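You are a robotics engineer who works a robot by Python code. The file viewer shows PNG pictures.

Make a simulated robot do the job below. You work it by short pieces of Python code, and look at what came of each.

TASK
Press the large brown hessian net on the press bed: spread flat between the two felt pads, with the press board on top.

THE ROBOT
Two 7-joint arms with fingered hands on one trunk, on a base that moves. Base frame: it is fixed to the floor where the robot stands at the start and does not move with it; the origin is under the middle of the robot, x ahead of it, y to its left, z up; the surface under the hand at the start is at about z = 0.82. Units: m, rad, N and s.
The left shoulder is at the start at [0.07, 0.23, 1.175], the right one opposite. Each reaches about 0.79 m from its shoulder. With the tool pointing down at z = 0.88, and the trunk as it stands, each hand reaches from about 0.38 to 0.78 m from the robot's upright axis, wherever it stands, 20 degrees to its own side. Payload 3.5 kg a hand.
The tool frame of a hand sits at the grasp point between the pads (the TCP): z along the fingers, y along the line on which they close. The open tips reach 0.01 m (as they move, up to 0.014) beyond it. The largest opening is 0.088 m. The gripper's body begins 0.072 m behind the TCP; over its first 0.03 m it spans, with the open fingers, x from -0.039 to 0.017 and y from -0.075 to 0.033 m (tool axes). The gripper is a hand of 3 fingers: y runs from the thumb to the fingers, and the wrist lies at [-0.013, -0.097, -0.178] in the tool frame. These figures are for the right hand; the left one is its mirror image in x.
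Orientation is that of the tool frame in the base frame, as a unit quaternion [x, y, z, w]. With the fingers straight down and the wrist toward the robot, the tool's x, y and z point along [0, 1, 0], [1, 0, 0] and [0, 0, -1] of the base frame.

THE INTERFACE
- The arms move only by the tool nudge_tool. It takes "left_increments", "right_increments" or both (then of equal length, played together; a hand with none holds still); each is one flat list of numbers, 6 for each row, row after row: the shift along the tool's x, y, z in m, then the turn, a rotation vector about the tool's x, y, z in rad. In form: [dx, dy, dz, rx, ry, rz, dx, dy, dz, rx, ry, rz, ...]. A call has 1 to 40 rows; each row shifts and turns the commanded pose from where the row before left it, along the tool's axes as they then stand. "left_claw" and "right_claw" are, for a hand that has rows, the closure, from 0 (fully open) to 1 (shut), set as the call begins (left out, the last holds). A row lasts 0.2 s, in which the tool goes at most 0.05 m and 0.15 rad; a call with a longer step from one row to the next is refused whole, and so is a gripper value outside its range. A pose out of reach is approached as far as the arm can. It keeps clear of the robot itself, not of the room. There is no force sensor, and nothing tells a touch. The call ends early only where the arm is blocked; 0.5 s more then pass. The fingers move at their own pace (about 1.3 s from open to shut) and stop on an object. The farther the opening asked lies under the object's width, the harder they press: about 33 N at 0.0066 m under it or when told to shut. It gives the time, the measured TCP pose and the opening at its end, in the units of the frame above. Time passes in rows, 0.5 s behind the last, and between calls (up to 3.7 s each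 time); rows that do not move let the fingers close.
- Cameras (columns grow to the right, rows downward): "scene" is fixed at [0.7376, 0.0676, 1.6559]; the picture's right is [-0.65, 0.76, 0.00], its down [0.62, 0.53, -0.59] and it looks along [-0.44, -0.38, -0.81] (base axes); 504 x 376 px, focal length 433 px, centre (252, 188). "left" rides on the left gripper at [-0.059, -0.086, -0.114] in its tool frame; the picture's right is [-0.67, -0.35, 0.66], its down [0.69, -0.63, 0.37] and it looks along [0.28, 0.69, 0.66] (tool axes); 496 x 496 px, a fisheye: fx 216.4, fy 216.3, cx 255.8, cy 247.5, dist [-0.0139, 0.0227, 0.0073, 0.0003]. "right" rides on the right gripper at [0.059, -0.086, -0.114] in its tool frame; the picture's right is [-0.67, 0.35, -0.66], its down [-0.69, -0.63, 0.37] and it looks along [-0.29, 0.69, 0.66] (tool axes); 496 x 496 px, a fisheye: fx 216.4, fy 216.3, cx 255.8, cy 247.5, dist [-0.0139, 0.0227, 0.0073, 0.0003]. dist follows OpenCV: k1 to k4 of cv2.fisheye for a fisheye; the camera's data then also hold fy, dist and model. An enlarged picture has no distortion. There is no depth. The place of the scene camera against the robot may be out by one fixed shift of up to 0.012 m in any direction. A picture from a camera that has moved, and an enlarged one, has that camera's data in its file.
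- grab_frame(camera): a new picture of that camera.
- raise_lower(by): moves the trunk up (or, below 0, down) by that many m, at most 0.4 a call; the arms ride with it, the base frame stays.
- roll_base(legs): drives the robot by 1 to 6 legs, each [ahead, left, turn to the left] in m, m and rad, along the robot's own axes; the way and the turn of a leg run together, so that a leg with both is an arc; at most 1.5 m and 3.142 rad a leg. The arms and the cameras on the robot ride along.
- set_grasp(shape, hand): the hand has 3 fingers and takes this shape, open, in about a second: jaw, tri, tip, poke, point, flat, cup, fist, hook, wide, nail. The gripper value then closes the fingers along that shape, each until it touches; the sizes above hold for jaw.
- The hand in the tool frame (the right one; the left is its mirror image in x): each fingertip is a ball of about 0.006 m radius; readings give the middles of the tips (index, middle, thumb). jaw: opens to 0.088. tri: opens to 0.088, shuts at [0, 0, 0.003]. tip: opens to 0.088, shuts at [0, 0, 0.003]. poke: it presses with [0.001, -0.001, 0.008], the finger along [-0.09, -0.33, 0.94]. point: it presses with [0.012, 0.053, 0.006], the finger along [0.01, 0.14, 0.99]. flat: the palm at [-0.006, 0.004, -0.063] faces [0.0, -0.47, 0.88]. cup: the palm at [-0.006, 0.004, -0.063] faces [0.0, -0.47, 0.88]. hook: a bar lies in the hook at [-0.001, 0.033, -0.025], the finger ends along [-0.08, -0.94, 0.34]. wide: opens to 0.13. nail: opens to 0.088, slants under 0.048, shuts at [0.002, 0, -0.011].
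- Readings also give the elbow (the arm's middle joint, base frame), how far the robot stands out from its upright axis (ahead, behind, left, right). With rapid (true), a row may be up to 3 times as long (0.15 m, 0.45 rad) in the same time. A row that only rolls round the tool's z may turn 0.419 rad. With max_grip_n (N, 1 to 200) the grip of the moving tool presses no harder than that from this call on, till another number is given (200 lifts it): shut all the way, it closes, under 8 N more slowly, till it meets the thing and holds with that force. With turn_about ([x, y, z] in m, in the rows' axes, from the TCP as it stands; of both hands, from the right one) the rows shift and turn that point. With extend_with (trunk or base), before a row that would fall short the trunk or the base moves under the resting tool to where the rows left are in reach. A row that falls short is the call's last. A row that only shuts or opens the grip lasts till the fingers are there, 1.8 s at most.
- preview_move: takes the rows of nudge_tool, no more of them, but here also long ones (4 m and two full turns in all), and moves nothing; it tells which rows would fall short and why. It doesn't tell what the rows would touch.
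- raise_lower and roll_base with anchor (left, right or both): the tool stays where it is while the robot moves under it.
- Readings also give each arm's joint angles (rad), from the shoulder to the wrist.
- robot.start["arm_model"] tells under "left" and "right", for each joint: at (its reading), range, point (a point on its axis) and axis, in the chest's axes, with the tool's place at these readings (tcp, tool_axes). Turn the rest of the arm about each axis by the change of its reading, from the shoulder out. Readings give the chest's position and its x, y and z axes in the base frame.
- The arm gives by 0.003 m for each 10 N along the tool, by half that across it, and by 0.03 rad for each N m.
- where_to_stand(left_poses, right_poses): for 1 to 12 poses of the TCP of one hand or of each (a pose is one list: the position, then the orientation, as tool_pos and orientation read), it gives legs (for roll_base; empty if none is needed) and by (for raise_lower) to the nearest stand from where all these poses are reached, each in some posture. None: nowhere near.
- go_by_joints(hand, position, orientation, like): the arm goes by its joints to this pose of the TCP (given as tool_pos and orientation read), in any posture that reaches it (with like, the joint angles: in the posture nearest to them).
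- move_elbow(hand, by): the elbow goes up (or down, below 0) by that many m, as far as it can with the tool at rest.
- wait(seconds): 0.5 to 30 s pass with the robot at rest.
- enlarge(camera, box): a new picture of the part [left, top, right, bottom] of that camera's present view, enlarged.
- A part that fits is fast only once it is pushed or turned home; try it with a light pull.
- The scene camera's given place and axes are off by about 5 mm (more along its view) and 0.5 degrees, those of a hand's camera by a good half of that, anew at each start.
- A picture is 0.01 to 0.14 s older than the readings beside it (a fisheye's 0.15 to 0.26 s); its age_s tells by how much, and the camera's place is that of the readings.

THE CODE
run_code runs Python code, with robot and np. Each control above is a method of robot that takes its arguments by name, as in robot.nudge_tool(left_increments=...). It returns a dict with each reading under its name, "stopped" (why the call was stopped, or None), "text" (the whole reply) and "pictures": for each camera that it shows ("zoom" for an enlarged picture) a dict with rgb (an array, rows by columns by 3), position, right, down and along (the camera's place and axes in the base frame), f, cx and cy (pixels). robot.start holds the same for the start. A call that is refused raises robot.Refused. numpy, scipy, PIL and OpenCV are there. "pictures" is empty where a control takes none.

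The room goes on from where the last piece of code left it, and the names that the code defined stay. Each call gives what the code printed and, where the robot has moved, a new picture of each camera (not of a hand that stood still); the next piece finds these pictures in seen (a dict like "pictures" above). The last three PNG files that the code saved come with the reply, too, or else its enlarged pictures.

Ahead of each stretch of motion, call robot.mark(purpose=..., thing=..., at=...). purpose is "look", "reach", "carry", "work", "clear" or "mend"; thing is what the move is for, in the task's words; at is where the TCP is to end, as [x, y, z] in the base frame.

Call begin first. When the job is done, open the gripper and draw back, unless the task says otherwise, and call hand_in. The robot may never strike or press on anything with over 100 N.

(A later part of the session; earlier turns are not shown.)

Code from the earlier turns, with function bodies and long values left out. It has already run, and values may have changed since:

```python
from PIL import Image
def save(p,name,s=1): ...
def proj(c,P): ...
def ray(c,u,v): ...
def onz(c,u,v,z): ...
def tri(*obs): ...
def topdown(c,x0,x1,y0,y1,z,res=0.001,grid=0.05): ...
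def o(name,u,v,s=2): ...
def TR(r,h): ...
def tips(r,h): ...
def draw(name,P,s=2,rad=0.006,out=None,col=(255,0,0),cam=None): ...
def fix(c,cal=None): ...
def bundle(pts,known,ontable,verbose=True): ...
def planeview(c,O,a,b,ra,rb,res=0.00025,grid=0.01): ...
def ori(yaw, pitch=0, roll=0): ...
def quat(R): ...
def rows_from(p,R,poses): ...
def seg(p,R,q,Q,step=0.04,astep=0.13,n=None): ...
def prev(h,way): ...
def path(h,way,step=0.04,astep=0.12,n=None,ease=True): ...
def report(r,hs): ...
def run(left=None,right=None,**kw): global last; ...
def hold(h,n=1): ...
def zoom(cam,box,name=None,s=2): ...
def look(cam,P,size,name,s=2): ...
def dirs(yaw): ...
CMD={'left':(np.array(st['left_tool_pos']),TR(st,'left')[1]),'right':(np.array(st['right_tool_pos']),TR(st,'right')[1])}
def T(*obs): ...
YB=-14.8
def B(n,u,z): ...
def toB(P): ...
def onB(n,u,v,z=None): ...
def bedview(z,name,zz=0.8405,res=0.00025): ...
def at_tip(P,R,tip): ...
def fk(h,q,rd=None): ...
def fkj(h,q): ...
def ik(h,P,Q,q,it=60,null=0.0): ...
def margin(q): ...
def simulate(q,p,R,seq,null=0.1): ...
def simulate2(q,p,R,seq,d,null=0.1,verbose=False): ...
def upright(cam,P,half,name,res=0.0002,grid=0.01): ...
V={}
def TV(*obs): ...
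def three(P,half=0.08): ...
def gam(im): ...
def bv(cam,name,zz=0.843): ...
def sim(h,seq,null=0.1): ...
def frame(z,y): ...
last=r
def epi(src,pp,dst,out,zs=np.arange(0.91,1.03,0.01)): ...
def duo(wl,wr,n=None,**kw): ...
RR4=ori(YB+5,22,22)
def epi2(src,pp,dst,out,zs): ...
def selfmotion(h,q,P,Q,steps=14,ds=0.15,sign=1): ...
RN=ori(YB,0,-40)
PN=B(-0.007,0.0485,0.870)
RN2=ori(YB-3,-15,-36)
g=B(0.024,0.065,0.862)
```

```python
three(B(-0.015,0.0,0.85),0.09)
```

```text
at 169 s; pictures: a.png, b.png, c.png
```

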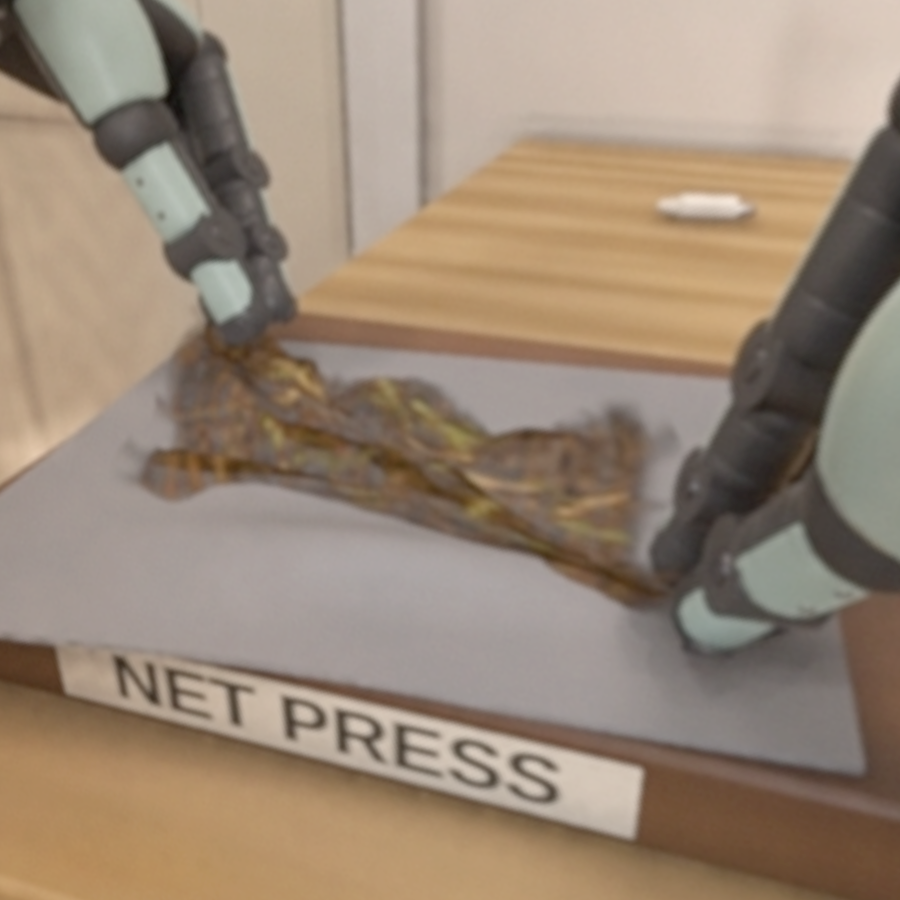

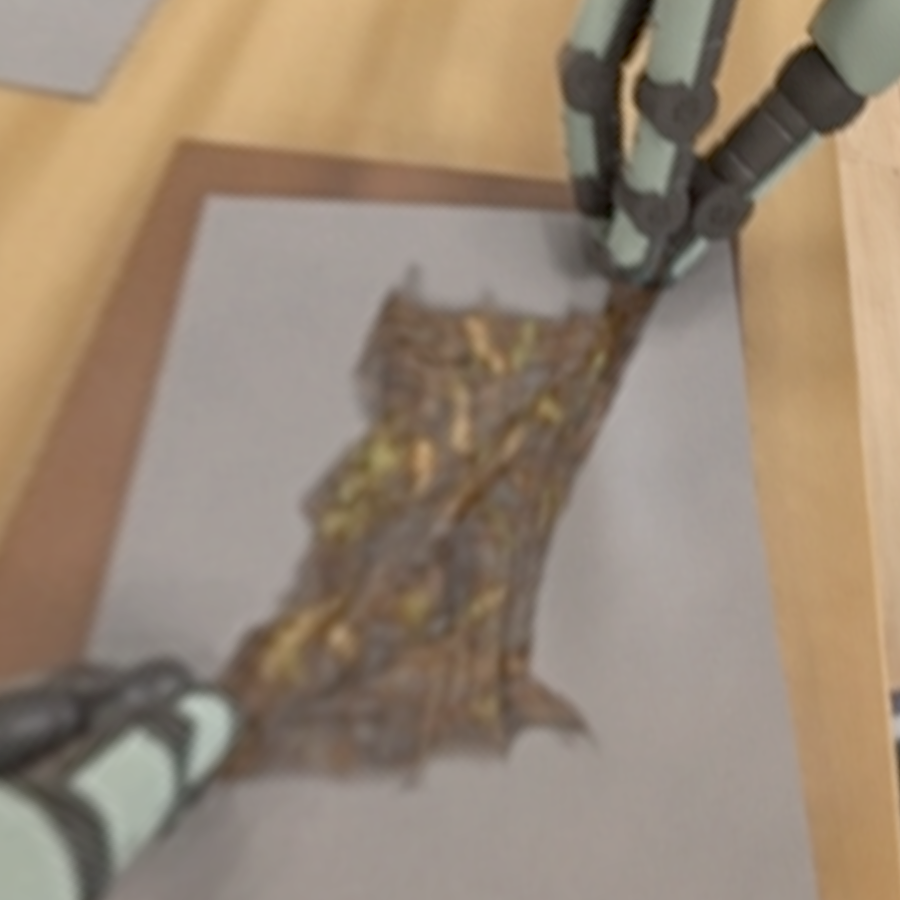

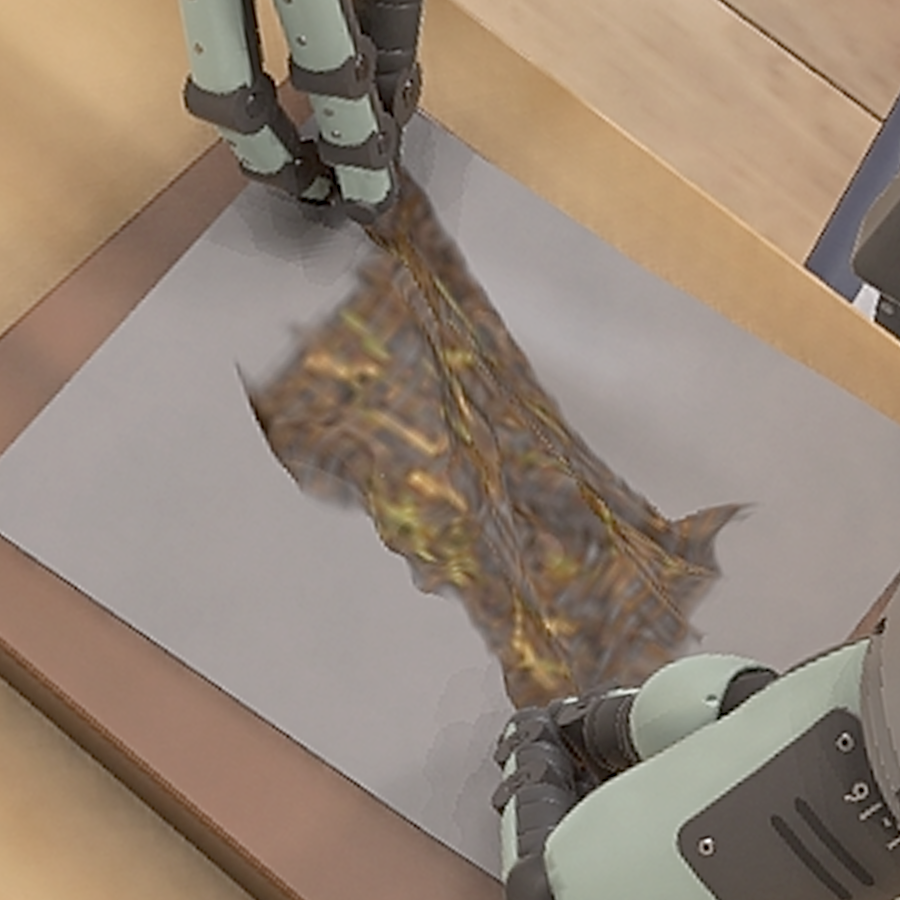

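```python
import os,glob,time
print(os.getcwd()); 
for f in sorted(glob.glob('*.png'),key=os.path.getmtime): print(f,Image.open(f).size, int(time.time()-os.path.getmtime(f)))
print(tips(last,'left'),tips(last,'right'))
print([toB(t) for t in tips(last,'left')],[toB(t) for t in tips(last,'right')])
print(list(V.keys()))
```

```text
/workdir/runs/start0
z0.png (793, 793) 3040
z1.png (793, 793) 3040
z2.png (806, 601) 3039
t_scene.png (950, 800) 3016
t_right.png (950, 800) 3015
t_left.png (950, 800) 3015
padA.png (1008, 752) 3003
padB.png (1008, 752) 3002
bed.png (1008, 752) 3001
R1.png (992, 992) 2990
L1.png (992, 992) 2988
R2.png (992, 992) 2986
board.png (1008, 752) 2973
rackS.png (1008, 752) 2971
rackL.png (992, 992) 2970
fL.png (1008, 752) 2903
fR.png (1008, 752) 2903
fRR.png (992, 992) 2900
o1.png (793, 793) 2848
o2.png (793, 793) 2846
o3.png (793, 793) 2845
a3.png (992, 992) 2733
lab.png (992, 992) 2572
n1.png (992, 992) 2478
ad.png (992, 992) 2093
bd.png (992, 992) 2093
cd.png (1008, 752) 2092
cmp.png (1000, 1000) 1017
eb.png (960, 960) 946
a2.png (900, 900) 441
c2.png (900, 900) 439
b2.png (900, 900) 436
ea.png (900, 900) 417
p2.png (880, 760) 176
p1.png (880, 760) 166
s.png (880, 760) 115
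l.png (880, 760) 112
r.png (880, 760) 108
a.png (900, 900) 104
b.png (900, 900) 102
c.png (900, 900) 100
[[ 0.4107 -0.0841  0.8618]
 [ 0.4094 -0.0725  0.8519]
 [ 0.4062 -0.0803  0.859 ]] [[ 0.3122 -0.1733  0.8539]
 [ 0.3103 -0.1853  0.8484]
 [ 0.3062 -0.176   0.8494]]
[array([0.0245, 0.0598, 0.8618]), array([0.0203, 0.0706, 0.8519]), array([0.0192, 0.0623, 0.859 ])] [array([-0.0479, -0.0517,  0.8539]), array([-0.0467, -0.0638,  0.8484]), array([-0.053 , -0.0557,  0.8494])]
['a', 'b', 'c', 'b2', 'a2', 'c2', 'a_old', 'c_old']
at 169 s; pictures: none, as the robot has not moved
```

View /workdir/runs/start0/rackS.png

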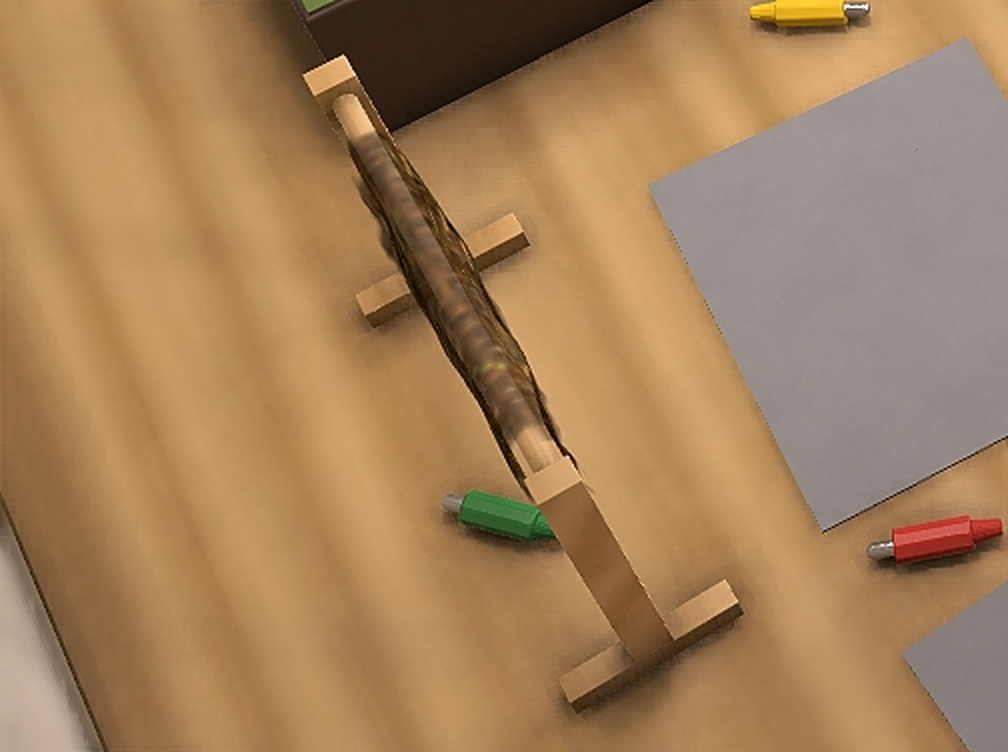

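View /workdir/runs/start0/n1.png

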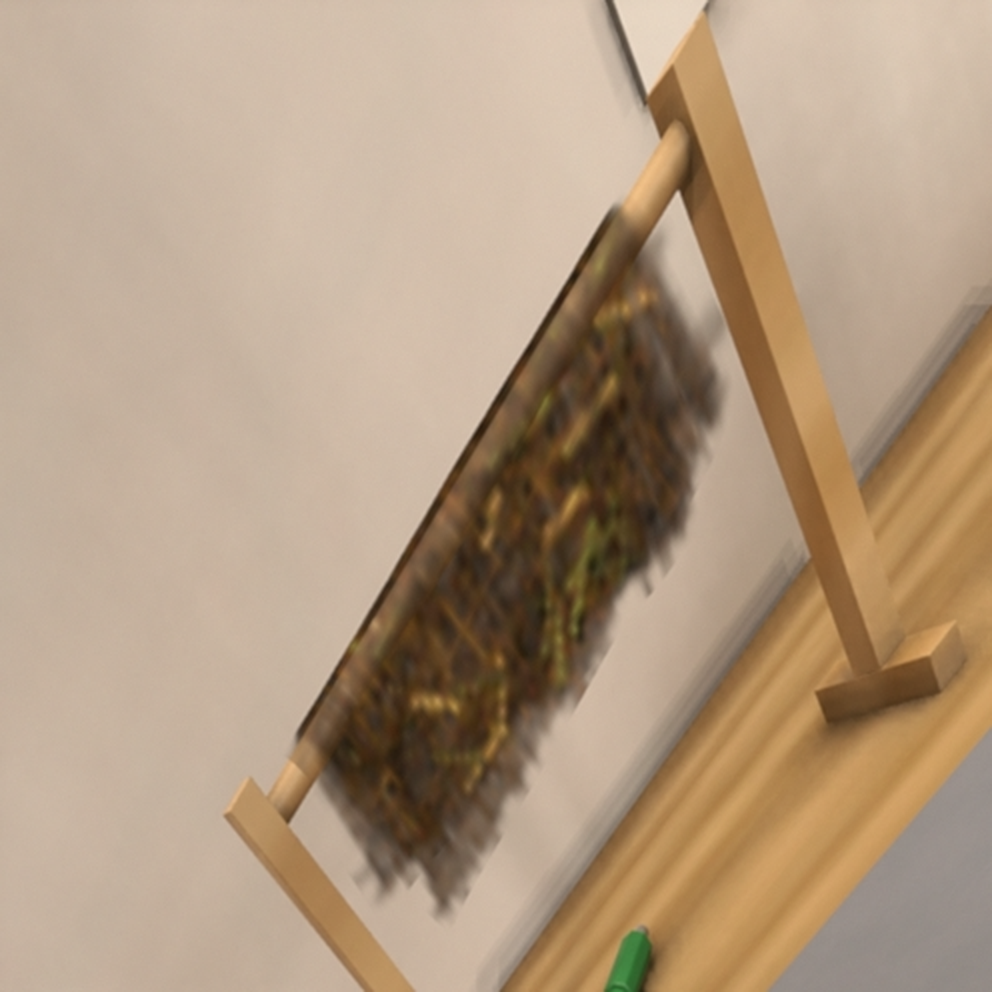

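View /workdir/runs/start0/cmp.png

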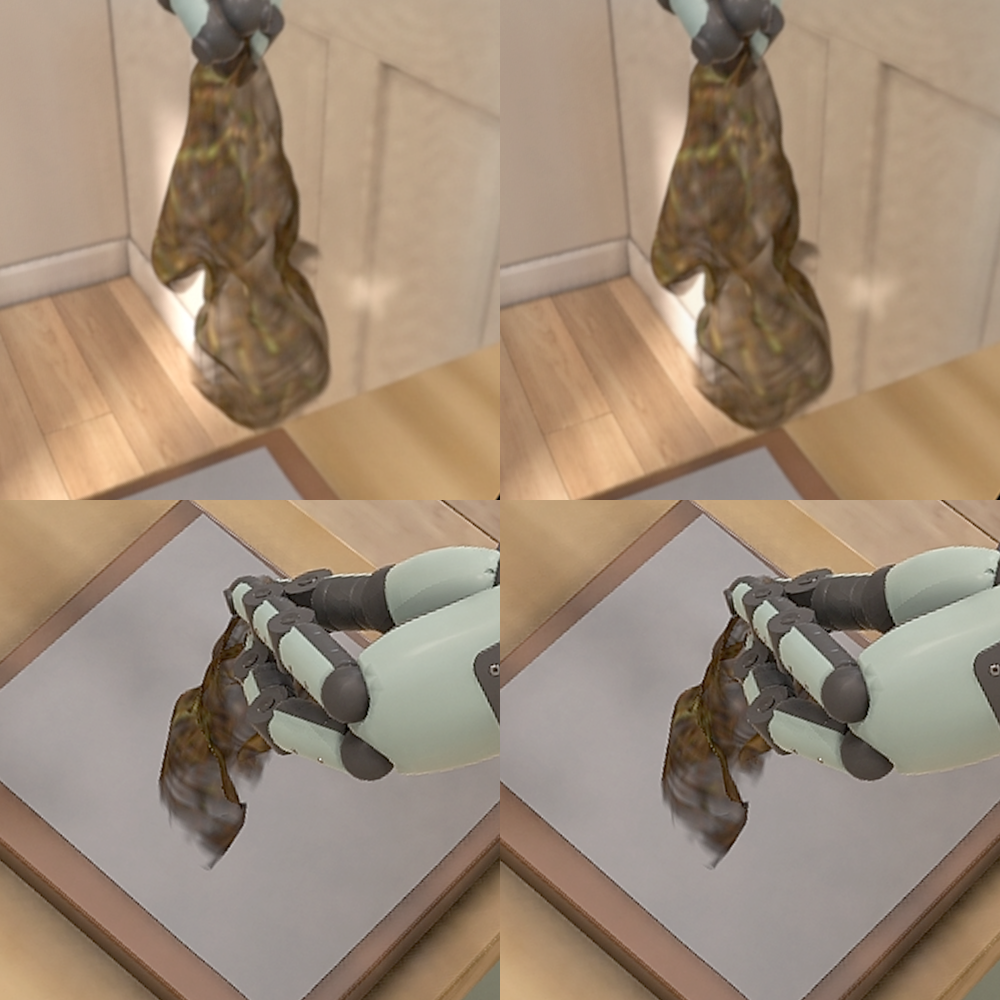

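```python
print(toB(CMD['left'][0]),toB(CMD['right'][0]))
print(TV(('c',750,505),('b',595,740)), TV(('c',237,362),('b',415,265)), TV(('c',255,400),('b',397,292),('a',625,405)))
wl=[(B(0.016,0.070,0.878),RN2),(B(-0.004,0.079,0.880),RN2),(B(0.002,0.077,0.867),RN2)]
wr=[(B(-0.056,-0.052,0.871),RR4),(B(-0.074,-0.044,0.876),RR4),(B(-0.068,-0.046,0.866),RR4)]
try:
    pl,pr=duo(wl,wr,step=0.01)
    print(len(pl))
except AssertionError:
    print(robot.preview_move(right_increments=rows_from(*CMD['right'],path('right',wr,step=0.01)))['text'])
    print(robot.preview_move(left_increments=rows_from(*CMD['left'],path('left',wl,step=0.01)))['text'])
```

```text
[0.024 0.065 0.862] [-0.05  -0.057  0.856]
(array([-0.0483,  0.0509,  0.8455]), [0.0, 0.0]) (array([-0.    , -0.0447,  0.852 ]), [0.0003, 0.0003]) (array([ 0.0035, -0.033 ,  0.8561]), [0.0023, 0.0019, 0.0016])
dist [0.143 0.142 0.142 0.141 0.141 0.142 0.142 0.142]
every row is in reach
8
at 169 s; pictures: scene
```

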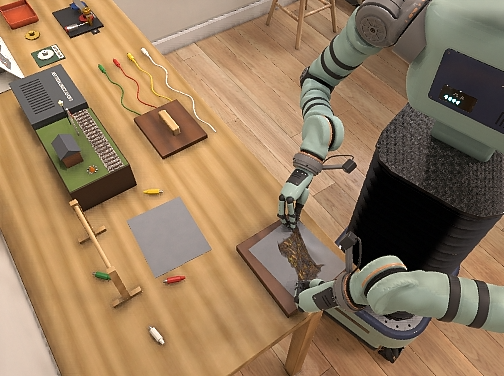

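```python
robot.mark(purpose='carry',thing='large brown hessian net',at=list(B(0.002,0.077,0.867)))
run(left=pl,right=pr)
bv('scene','s'); bv('left','l'); upright('right',B(-0.03,0.01,0.85),0.09,'a',res=0.0002)
```

```text
t 170.5 stopped None chest [-0.0941, -0.0007, 1.1491]
left pos [ 0.391  -0.0609  0.8662] err [-0.0023  0.0008 -0.0008] rot err [-0.0065  0.001   0.004 ] w 0.0001
  tips tool [[-0.0048, 0.0015, 0.0022], [0.0102, -0.0005, 0.0047], [-0.0006, -0.003, 0.0042]] 
  tips [[0.3911, -0.0663, 0.8669], [0.3898, -0.0548, 0.8568], [0.3866, -0.0626, 0.8641]] 
  q [1.176, 0.559, -1.082, 1.555, -2.262, 1.061, -2.302] elbow [0.2268, 0.3164, 1.0324]
right pos [ 0.2947 -0.1621  0.8667] err [0.0005 0.0006 0.0007] rot err [ 0.004   0.0007 -0.0003] w 0.0
  tips tool [[0.0046, 0.0017, 0.0033], [-0.0086, -0.0002, 0.0035], [0.0004, -0.005, 0.004]] 
  tips [[0.2977, -0.157, 0.8661], [0.2958, -0.169, 0.8606], [0.2918, -0.1597, 0.8615]] 
  q [-0.049, 0.487, -0.374, 2.459, 0.255, -1.26, 1.271] elbow [-0.0852, -0.3729, 0.8715]
at 171 s; pictures: scene, right, left, s.png, l.png, a.png
```

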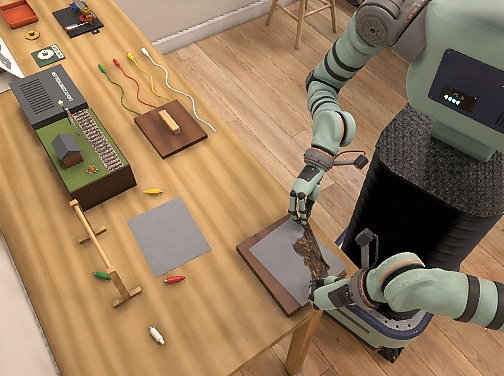

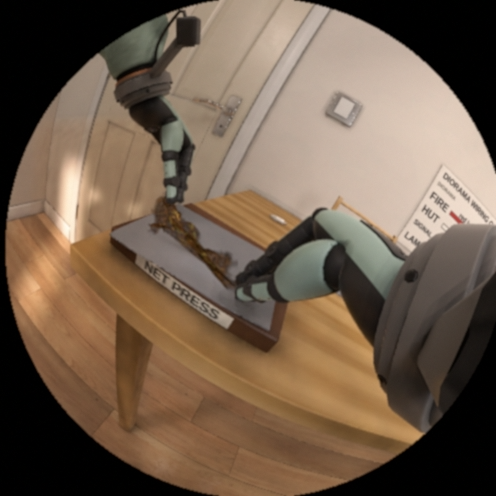

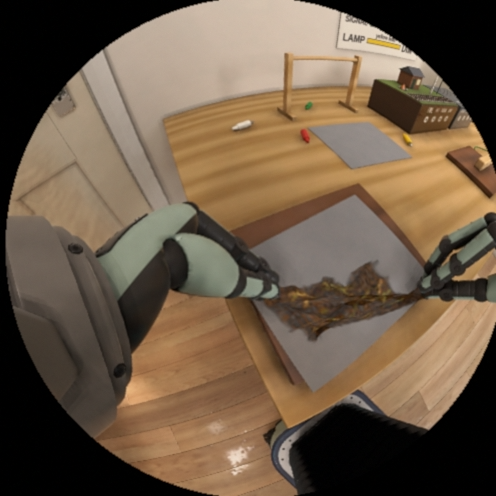

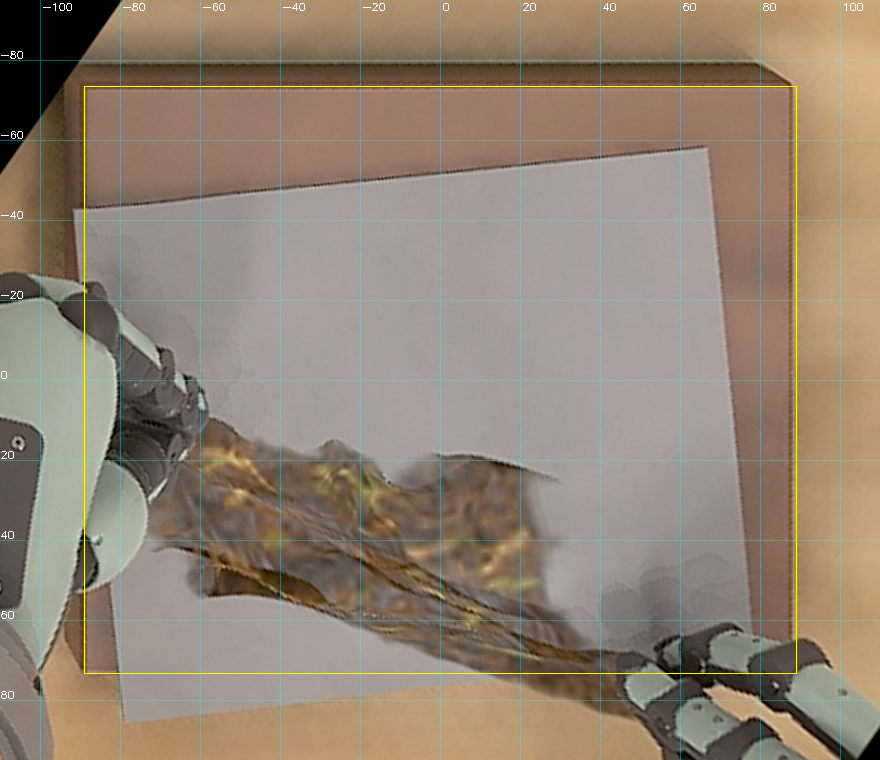

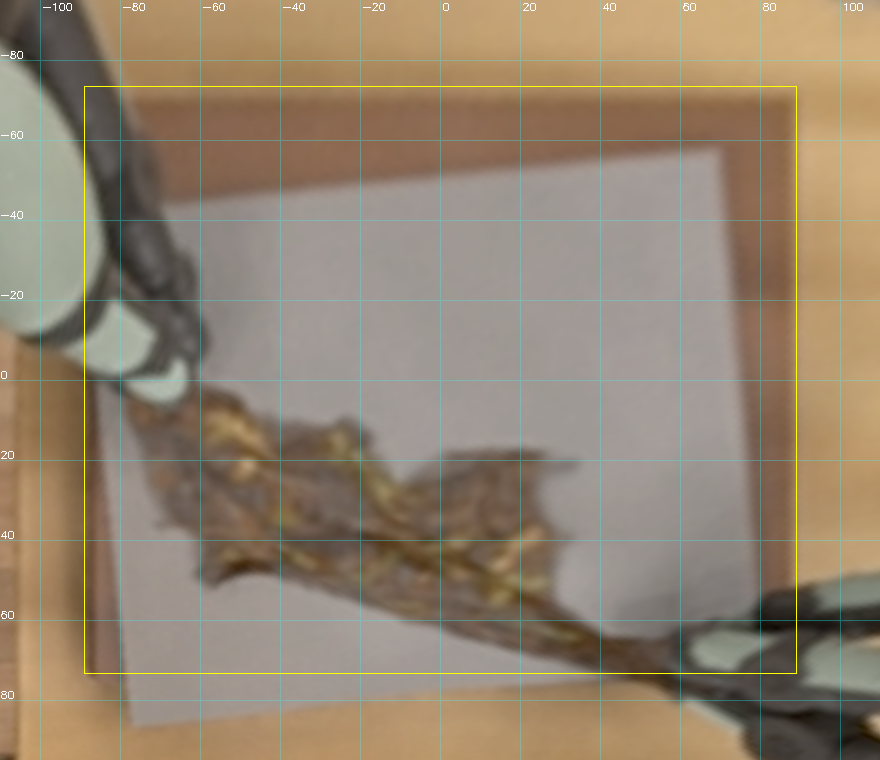

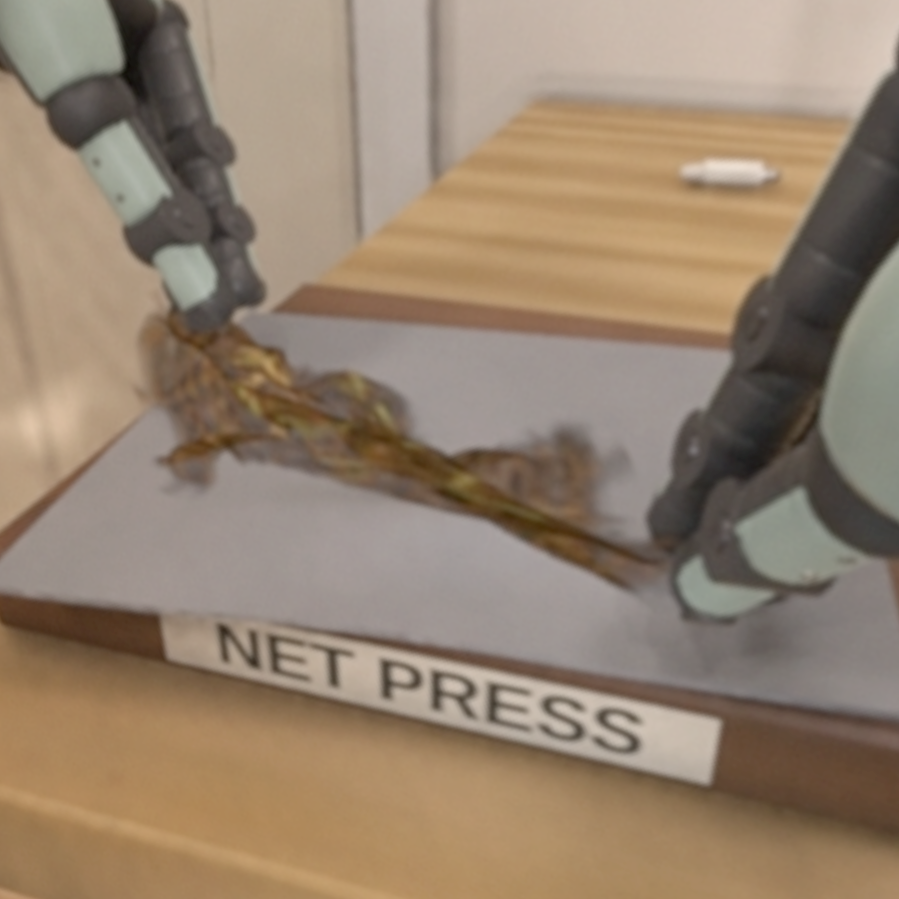

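```python
three(B(-0.035,0.05,0.852),0.045)
```

```text
at 171 s; pictures: a.png, b.png, c.png
```

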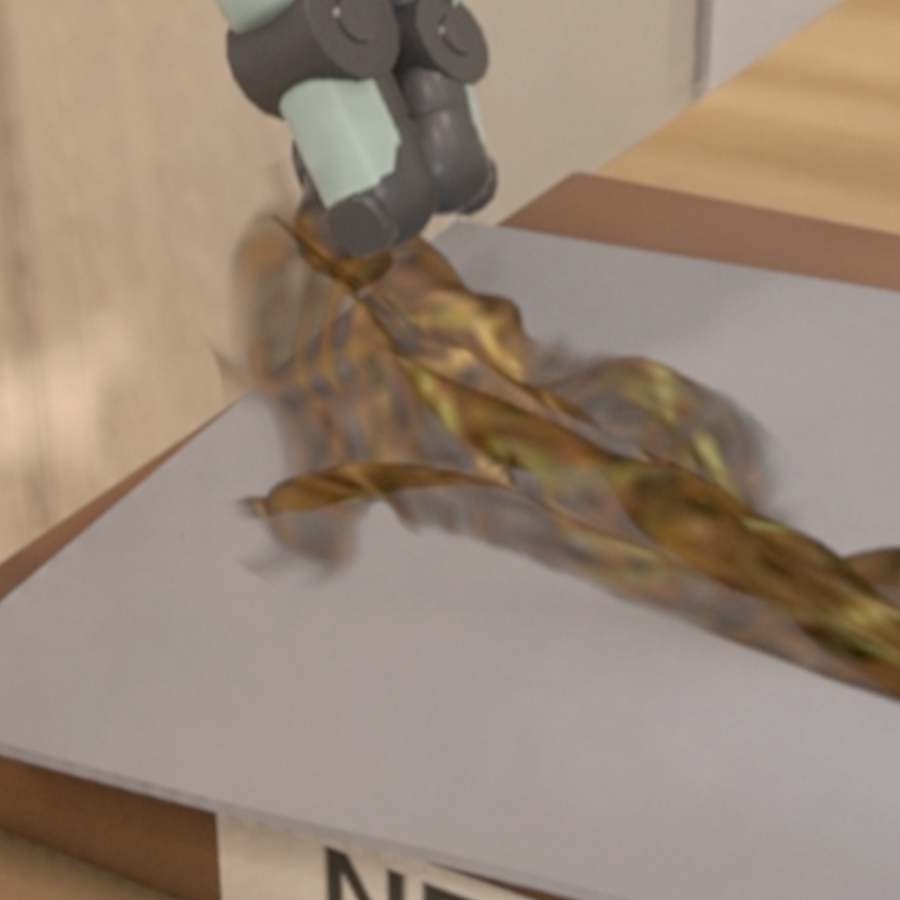

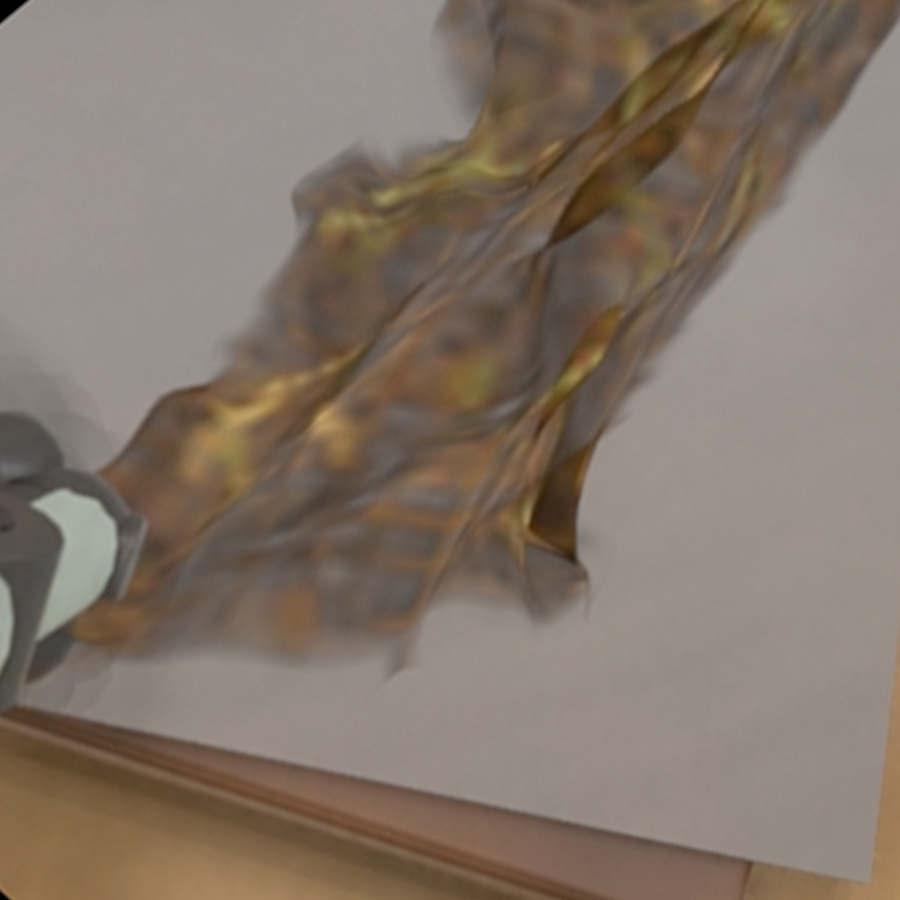

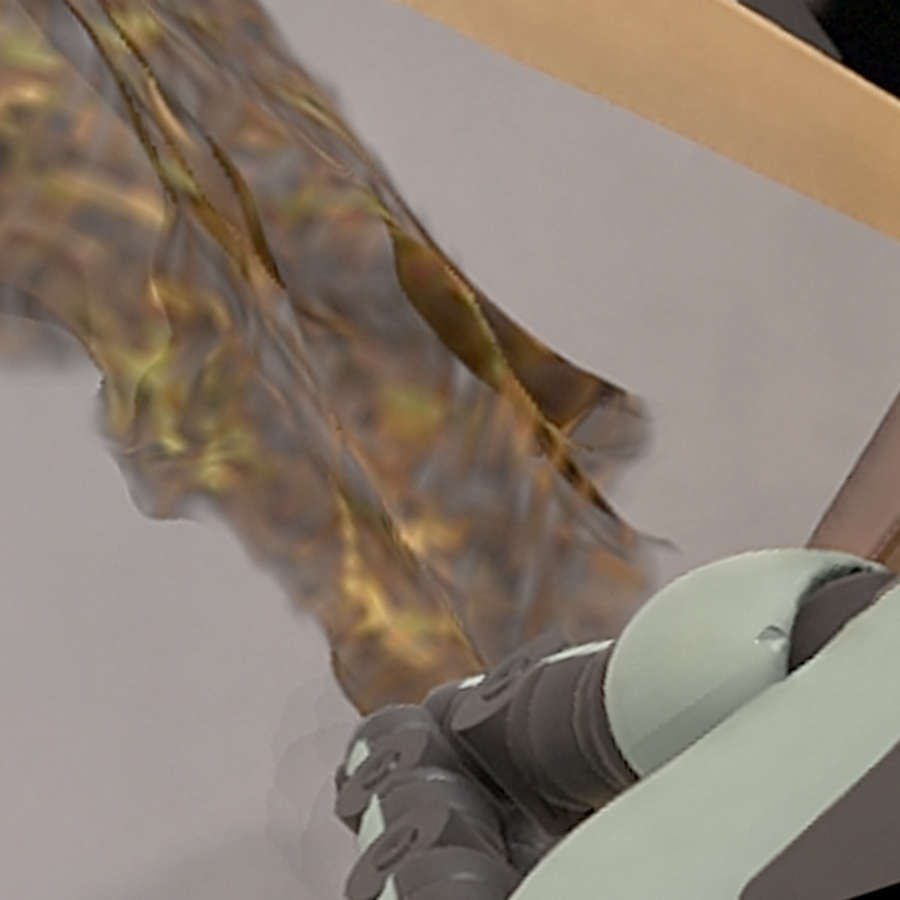

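```python
print('fold end',TV(('c',560,440),('b',528,535)),TV(('c',560,440),('b',528,535),('a',262,508)))
print('corner',TV(('c',622,393),('b',578,560)),TV(('c',622,393),('b',578,560),('a',330,570)),TV(('c',622,393),('b',578,560),('a',262,508)))
print('tip',TV(('c',645,420),('b',588,600)),TV(('b',588,600),('a',258,572)))
print('spike2',TV(('c',678,550),('b',390,678)),TV(('c',678,550),('b',390,678),('a',218,352)))
print('arch',TV(('c',490,335),('b',590,450)),TV(('c',490,335),('b',590,450),('a',370,470)))
print('lobe',TV(('c',390,222),('b',620,308)),TV(('c',390,222),('b',620,308),('a',520,485)))
print('ridge',TV(('c',283,288),('b',552,245)))
```

```text
fold end (array([-0.0448,  0.0556,  0.8463]), [0.0011, 0.0011]) (array([-0.046 ,  0.0586,  0.8491]), [0.0027, 0.0034, 0.0056])
corner (array([-0.0504,  0.0586,  0.8519]), [0.0016, 0.0016]) (array([-0.0514,  0.0561,  0.8451]), [0.003, 0.0013, 0.0018]) (array([-0.0512,  0.0593,  0.8511]), [0.0009, 0.0025, 0.0021])
tip (array([-0.0526,  0.0601,  0.8439]), [0.0015, 0.0015]) (array([-0.0533,  0.0597,  0.8448]), [0.0012, 0.0012])
spike2 (array([-0.0371,  0.0752,  0.8566]), [0.0009, 0.0009]) (array([-0.0371,  0.0757,  0.8576]), [0.0007, 0.0012, 0.0006])
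arch (array([-0.0483,  0.0454,  0.851 ]), [0.0, 0.0]) (array([-0.048 ,  0.0482,  0.8563]), [0.0022, 0.0011, 0.0026])
lobe (array([-0.0474,  0.0343,  0.8632]), [0.0007, 0.0007]) (array([-0.0485,  0.0335,  0.8597]), [0.0011, 0.0013, 0.0014])
ridge (array([-0.0386,  0.0269,  0.8555]), [0.0001, 0.0001])
at 171 s; pictures: none, as the robot has not moved
```

```python
wl=[(B(0.012,0.052,0.874),RN2)]
wr=[(B(-0.060,-0.072,0.864),RR4)]
pl,pr=duo(wl,wr,step=0.01)
robot.mark(purpose='work',thing='large brown hessian net',at=list(wr[0][0]))
run(left=pl,right=pr)
robot.mark(purpose='clear',thing='large brown hessian net',at=list(B(-0.066,-0.074,0.885)))
run(right=hold('right',2)+path('right',[(B(-0.064,-0.078,0.886),RR4)],step=0.012),right_claw=0.75)
bv('scene','s'); bv('left','l'); upright('right',B(-0.03,0.0,0.85),0.09,'a',res=0.0002)
```

```text
dist [0.142 0.142 0.143 0.143 0.144]
every row is in reach
t 172.1 stopped None chest [-0.0942, -0.0009, 1.1491]
left pos [ 0.395  -0.0869  0.8744] err [-0.0016  0.0015  0.0004] rot err [-0.0038  0.0007  0.0035] w 0.0001
  tips tool [[-0.0048, 0.0015, 0.0022], [0.0102, -0.0005, 0.0047], [-0.0006, -0.003, 0.0042]] 
  tips [[0.3951, -0.0924, 0.875], [0.3938, -0.0808, 0.865], [0.3906, -0.0886, 0.8722]] 
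  q [1.223, 0.487, -1.094, 1.492, -2.271, 1.07, -2.279] elbow [0.2383, 0.2928, 1.0339]
right pos [ 0.2948 -0.19    0.8641] err [-0.0005 -0.0001  0.0001] rot err [ 0.004   0.0007 -0.0003] w 0.0
  tips tool [[0.0046, 0.0017, 0.0033], [-0.0086, -0.0002, 0.0035], [0.0004, -0.005, 0.004]] 
  tips [[0.2978, -0.1849, 0.8635], [0.2959, -0.1969, 0.858], [0.2919, -0.1876, 0.8589]] 
  q [-0.087, 0.569, -0.297, 2.454, 0.314, -1.175, 1.255] elbow [-0.0937, -0.3956, 0.8897]
t 174.9 stopped None chest [-0.0941, -0.0009, 1.149]
right pos [ 0.2897 -0.1949  0.8848] err [-0.0002 -0.0002 -0.0012] rot err [-0.002  0.001 -0.   ] w 0.0206
  tips tool [[0.0054, 0.0168, 0.0029], [-0.0093, 0.0179, 0.0034], [0.0002, -0.018, 0.003]] 
  tips [[0.3063, -0.1916, 0.8905], [0.3073, -0.2054, 0.8854], [0.2745, -0.191, 0.8756]] 
  q [-0.15, -0.021, -0.005, 2.515, 0.59, -1.372, 0.595] elbow [-0.1187, -0.2325, 0.8465]
at 176 s; pictures: scene, right, left, s.png, l.png, a.png
```

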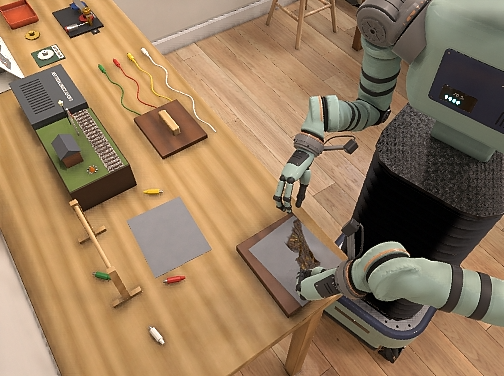

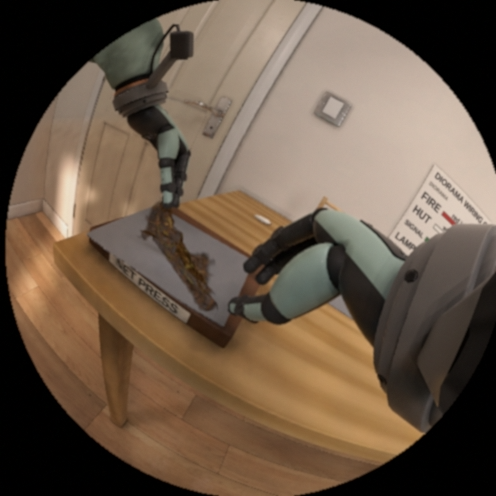

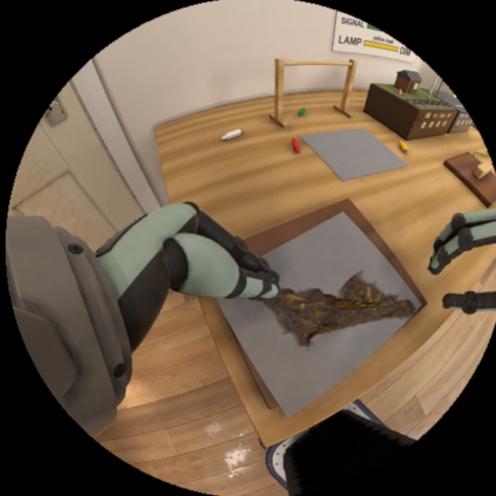

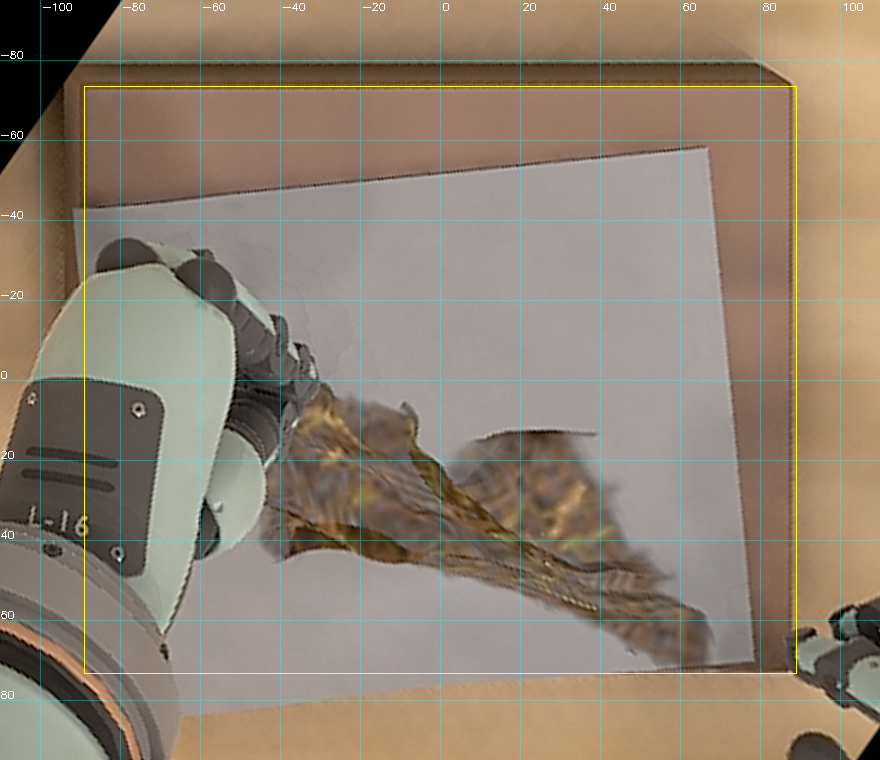

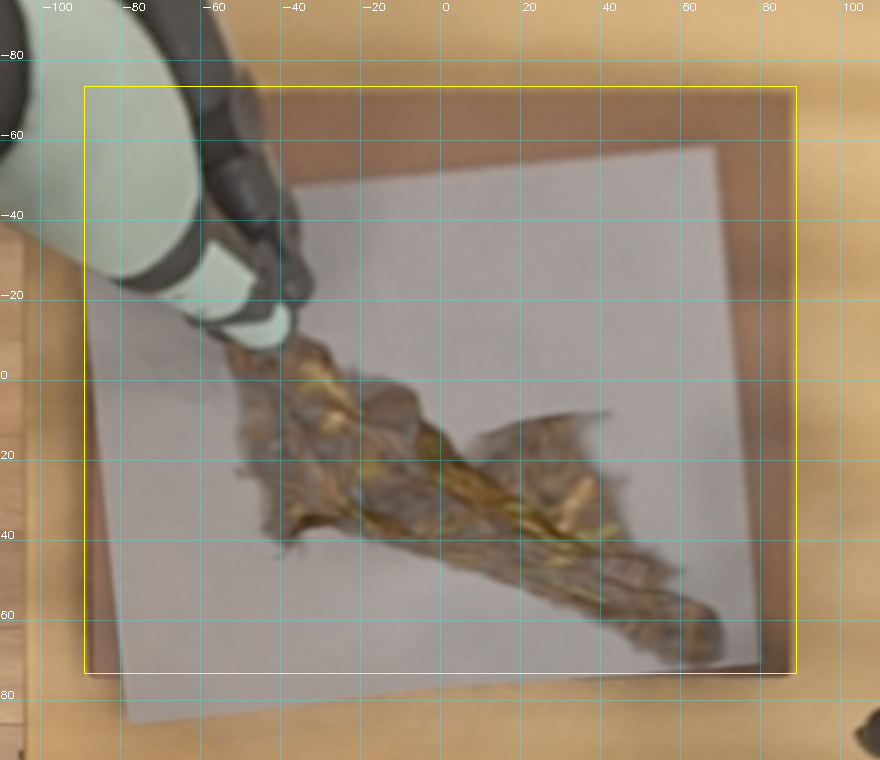

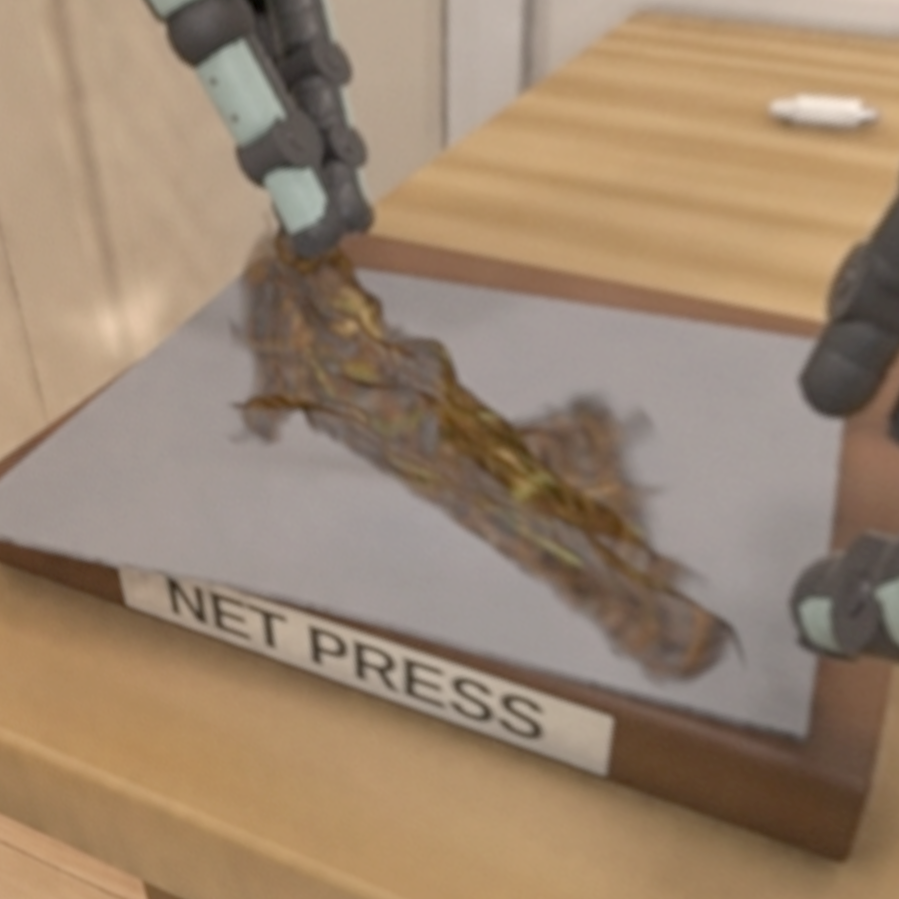

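```python
RI=ori(YB+8,10,24)
wl=[(B(0.022,0.063,0.867),RN2),(B(0.026,0.067,0.856),RN2)]
wr=[(B(-0.055,-0.03,0.893),ori(YB+6,17,23)),(B(-0.035,0.025,0.885),RI)]
print(prev('right',wr+[(B(-0.015,0.055,0.856),RI),(B(-0.07,0.06,0.856),RI)])[:300])
sim('right',[('a',)+wr[0],('b',)+wr[1],('c',B(-0.015,0.055,0.856),RI),('d',B(-0.07,0.06,0.856),RI)])
pl,pr=duo(wl,wr,step=0.025)
print(len(pl))
```

```text
every row is in reach
right fingertips at the last pose, as now bent (base frame): [[0.337, -0.056, 0.858], [0.337, -0.069, 0.852], [0.303, -0.056, 0.849]]
  right a       [ 0.01 -0.06 -0.1   2.45  0.54 -1.57  0.77] m 0.03 err 0.0 elb [-0.07 -0.22  0.84] wr [ 0.16 -0.21  1.02]
  right b       [ 0.2  -0.09 -0.15  2.28  0.55 -1.72  0.93] m 0.15 err 0.0 elb [-0.01 -0.2   0.85] wr [ 0.21 -0.17  1.02]
  right c       [ 0.24 -0.03 -0.23  2.11  0.45 -1.54  0.98] m 0.32 err 0.0 elb [ 0.   -0.22  0.85] wr [ 0.24 -0.15  0.99]
  right d       [ 0.11 -0.02 -0.38  2.25  0.36 -1.57  1.06] m 0.26 err 0.0 elb [-0.04 -0.22  0.84] wr [ 0.19 -0.13  0.99]
dist [0.144 0.13  0.115 0.098 0.086 0.08 ]
every row is in reach
6
at 176 s; pictures: scene
```

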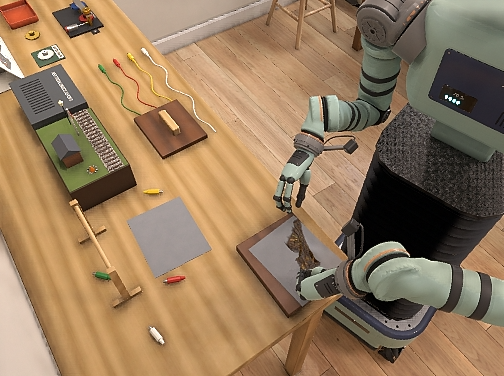

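```python
robot.mark(purpose='reach',thing='large brown hessian net',at=list(wr[-1][0]))
run(left=pl,right=pr,right_claw=1.0)
print([toB(t) for t in tips(last,'left')],[toB(t) for t in tips(last,'right')])
three(B(-0.015,0.05,0.85),0.06)
```

```text
t 178.0 stopped None chest [-0.0939, -0.0002, 1.149]
left pos [ 0.4134 -0.0766  0.8578] err [-0.0006  0.0009  0.0018] rot err [-0.0065  0.001   0.004 ] w 0.0001
  tips tool [[-0.0048, 0.0015, 0.0022], [0.0102, -0.0005, 0.0047], [-0.0006, -0.003, 0.0042]] 
  tips [[0.4135, -0.082, 0.8585], [0.4122, -0.0705, 0.8484], [0.409, -0.0783, 0.8557]] 
  q [1.204, 0.476, -1.089, 1.403, -2.217, 1.028, -2.37] elbow [0.2337, 0.2889, 1.032]
right pos [ 0.3446 -0.1022  0.8859] err [0.0003 0.0003 0.0009] rot err [ 0.0013 -0.0024 -0.0045] w 0.0
  tips tool [[0.0044, 0.001, 0.0019], [-0.01, 0.0027, 0.0027], [-0.0005, -0.0055, 0.0039]] 
  tips [[0.3462, -0.0976, 0.8861], [0.3474, -0.1106, 0.8799], [0.34, -0.1005, 0.8812]] 
  q [0.23, 0.073, -0.237, 2.29, 0.581, -1.724, 1.121] elbow [0.002, -0.2507, 0.8459]
[array([0.0267, 0.0624, 0.8585]), array([0.0225, 0.0733, 0.8484]), array([0.0214, 0.0649, 0.8557])] [array([-0.0344,  0.0302,  0.8861]), array([-0.0299,  0.0179,  0.8799]), array([-0.0396,  0.0259,  0.8812])]
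at 180 s; pictures: scene, right, left, a.png, b.png, c.png
```

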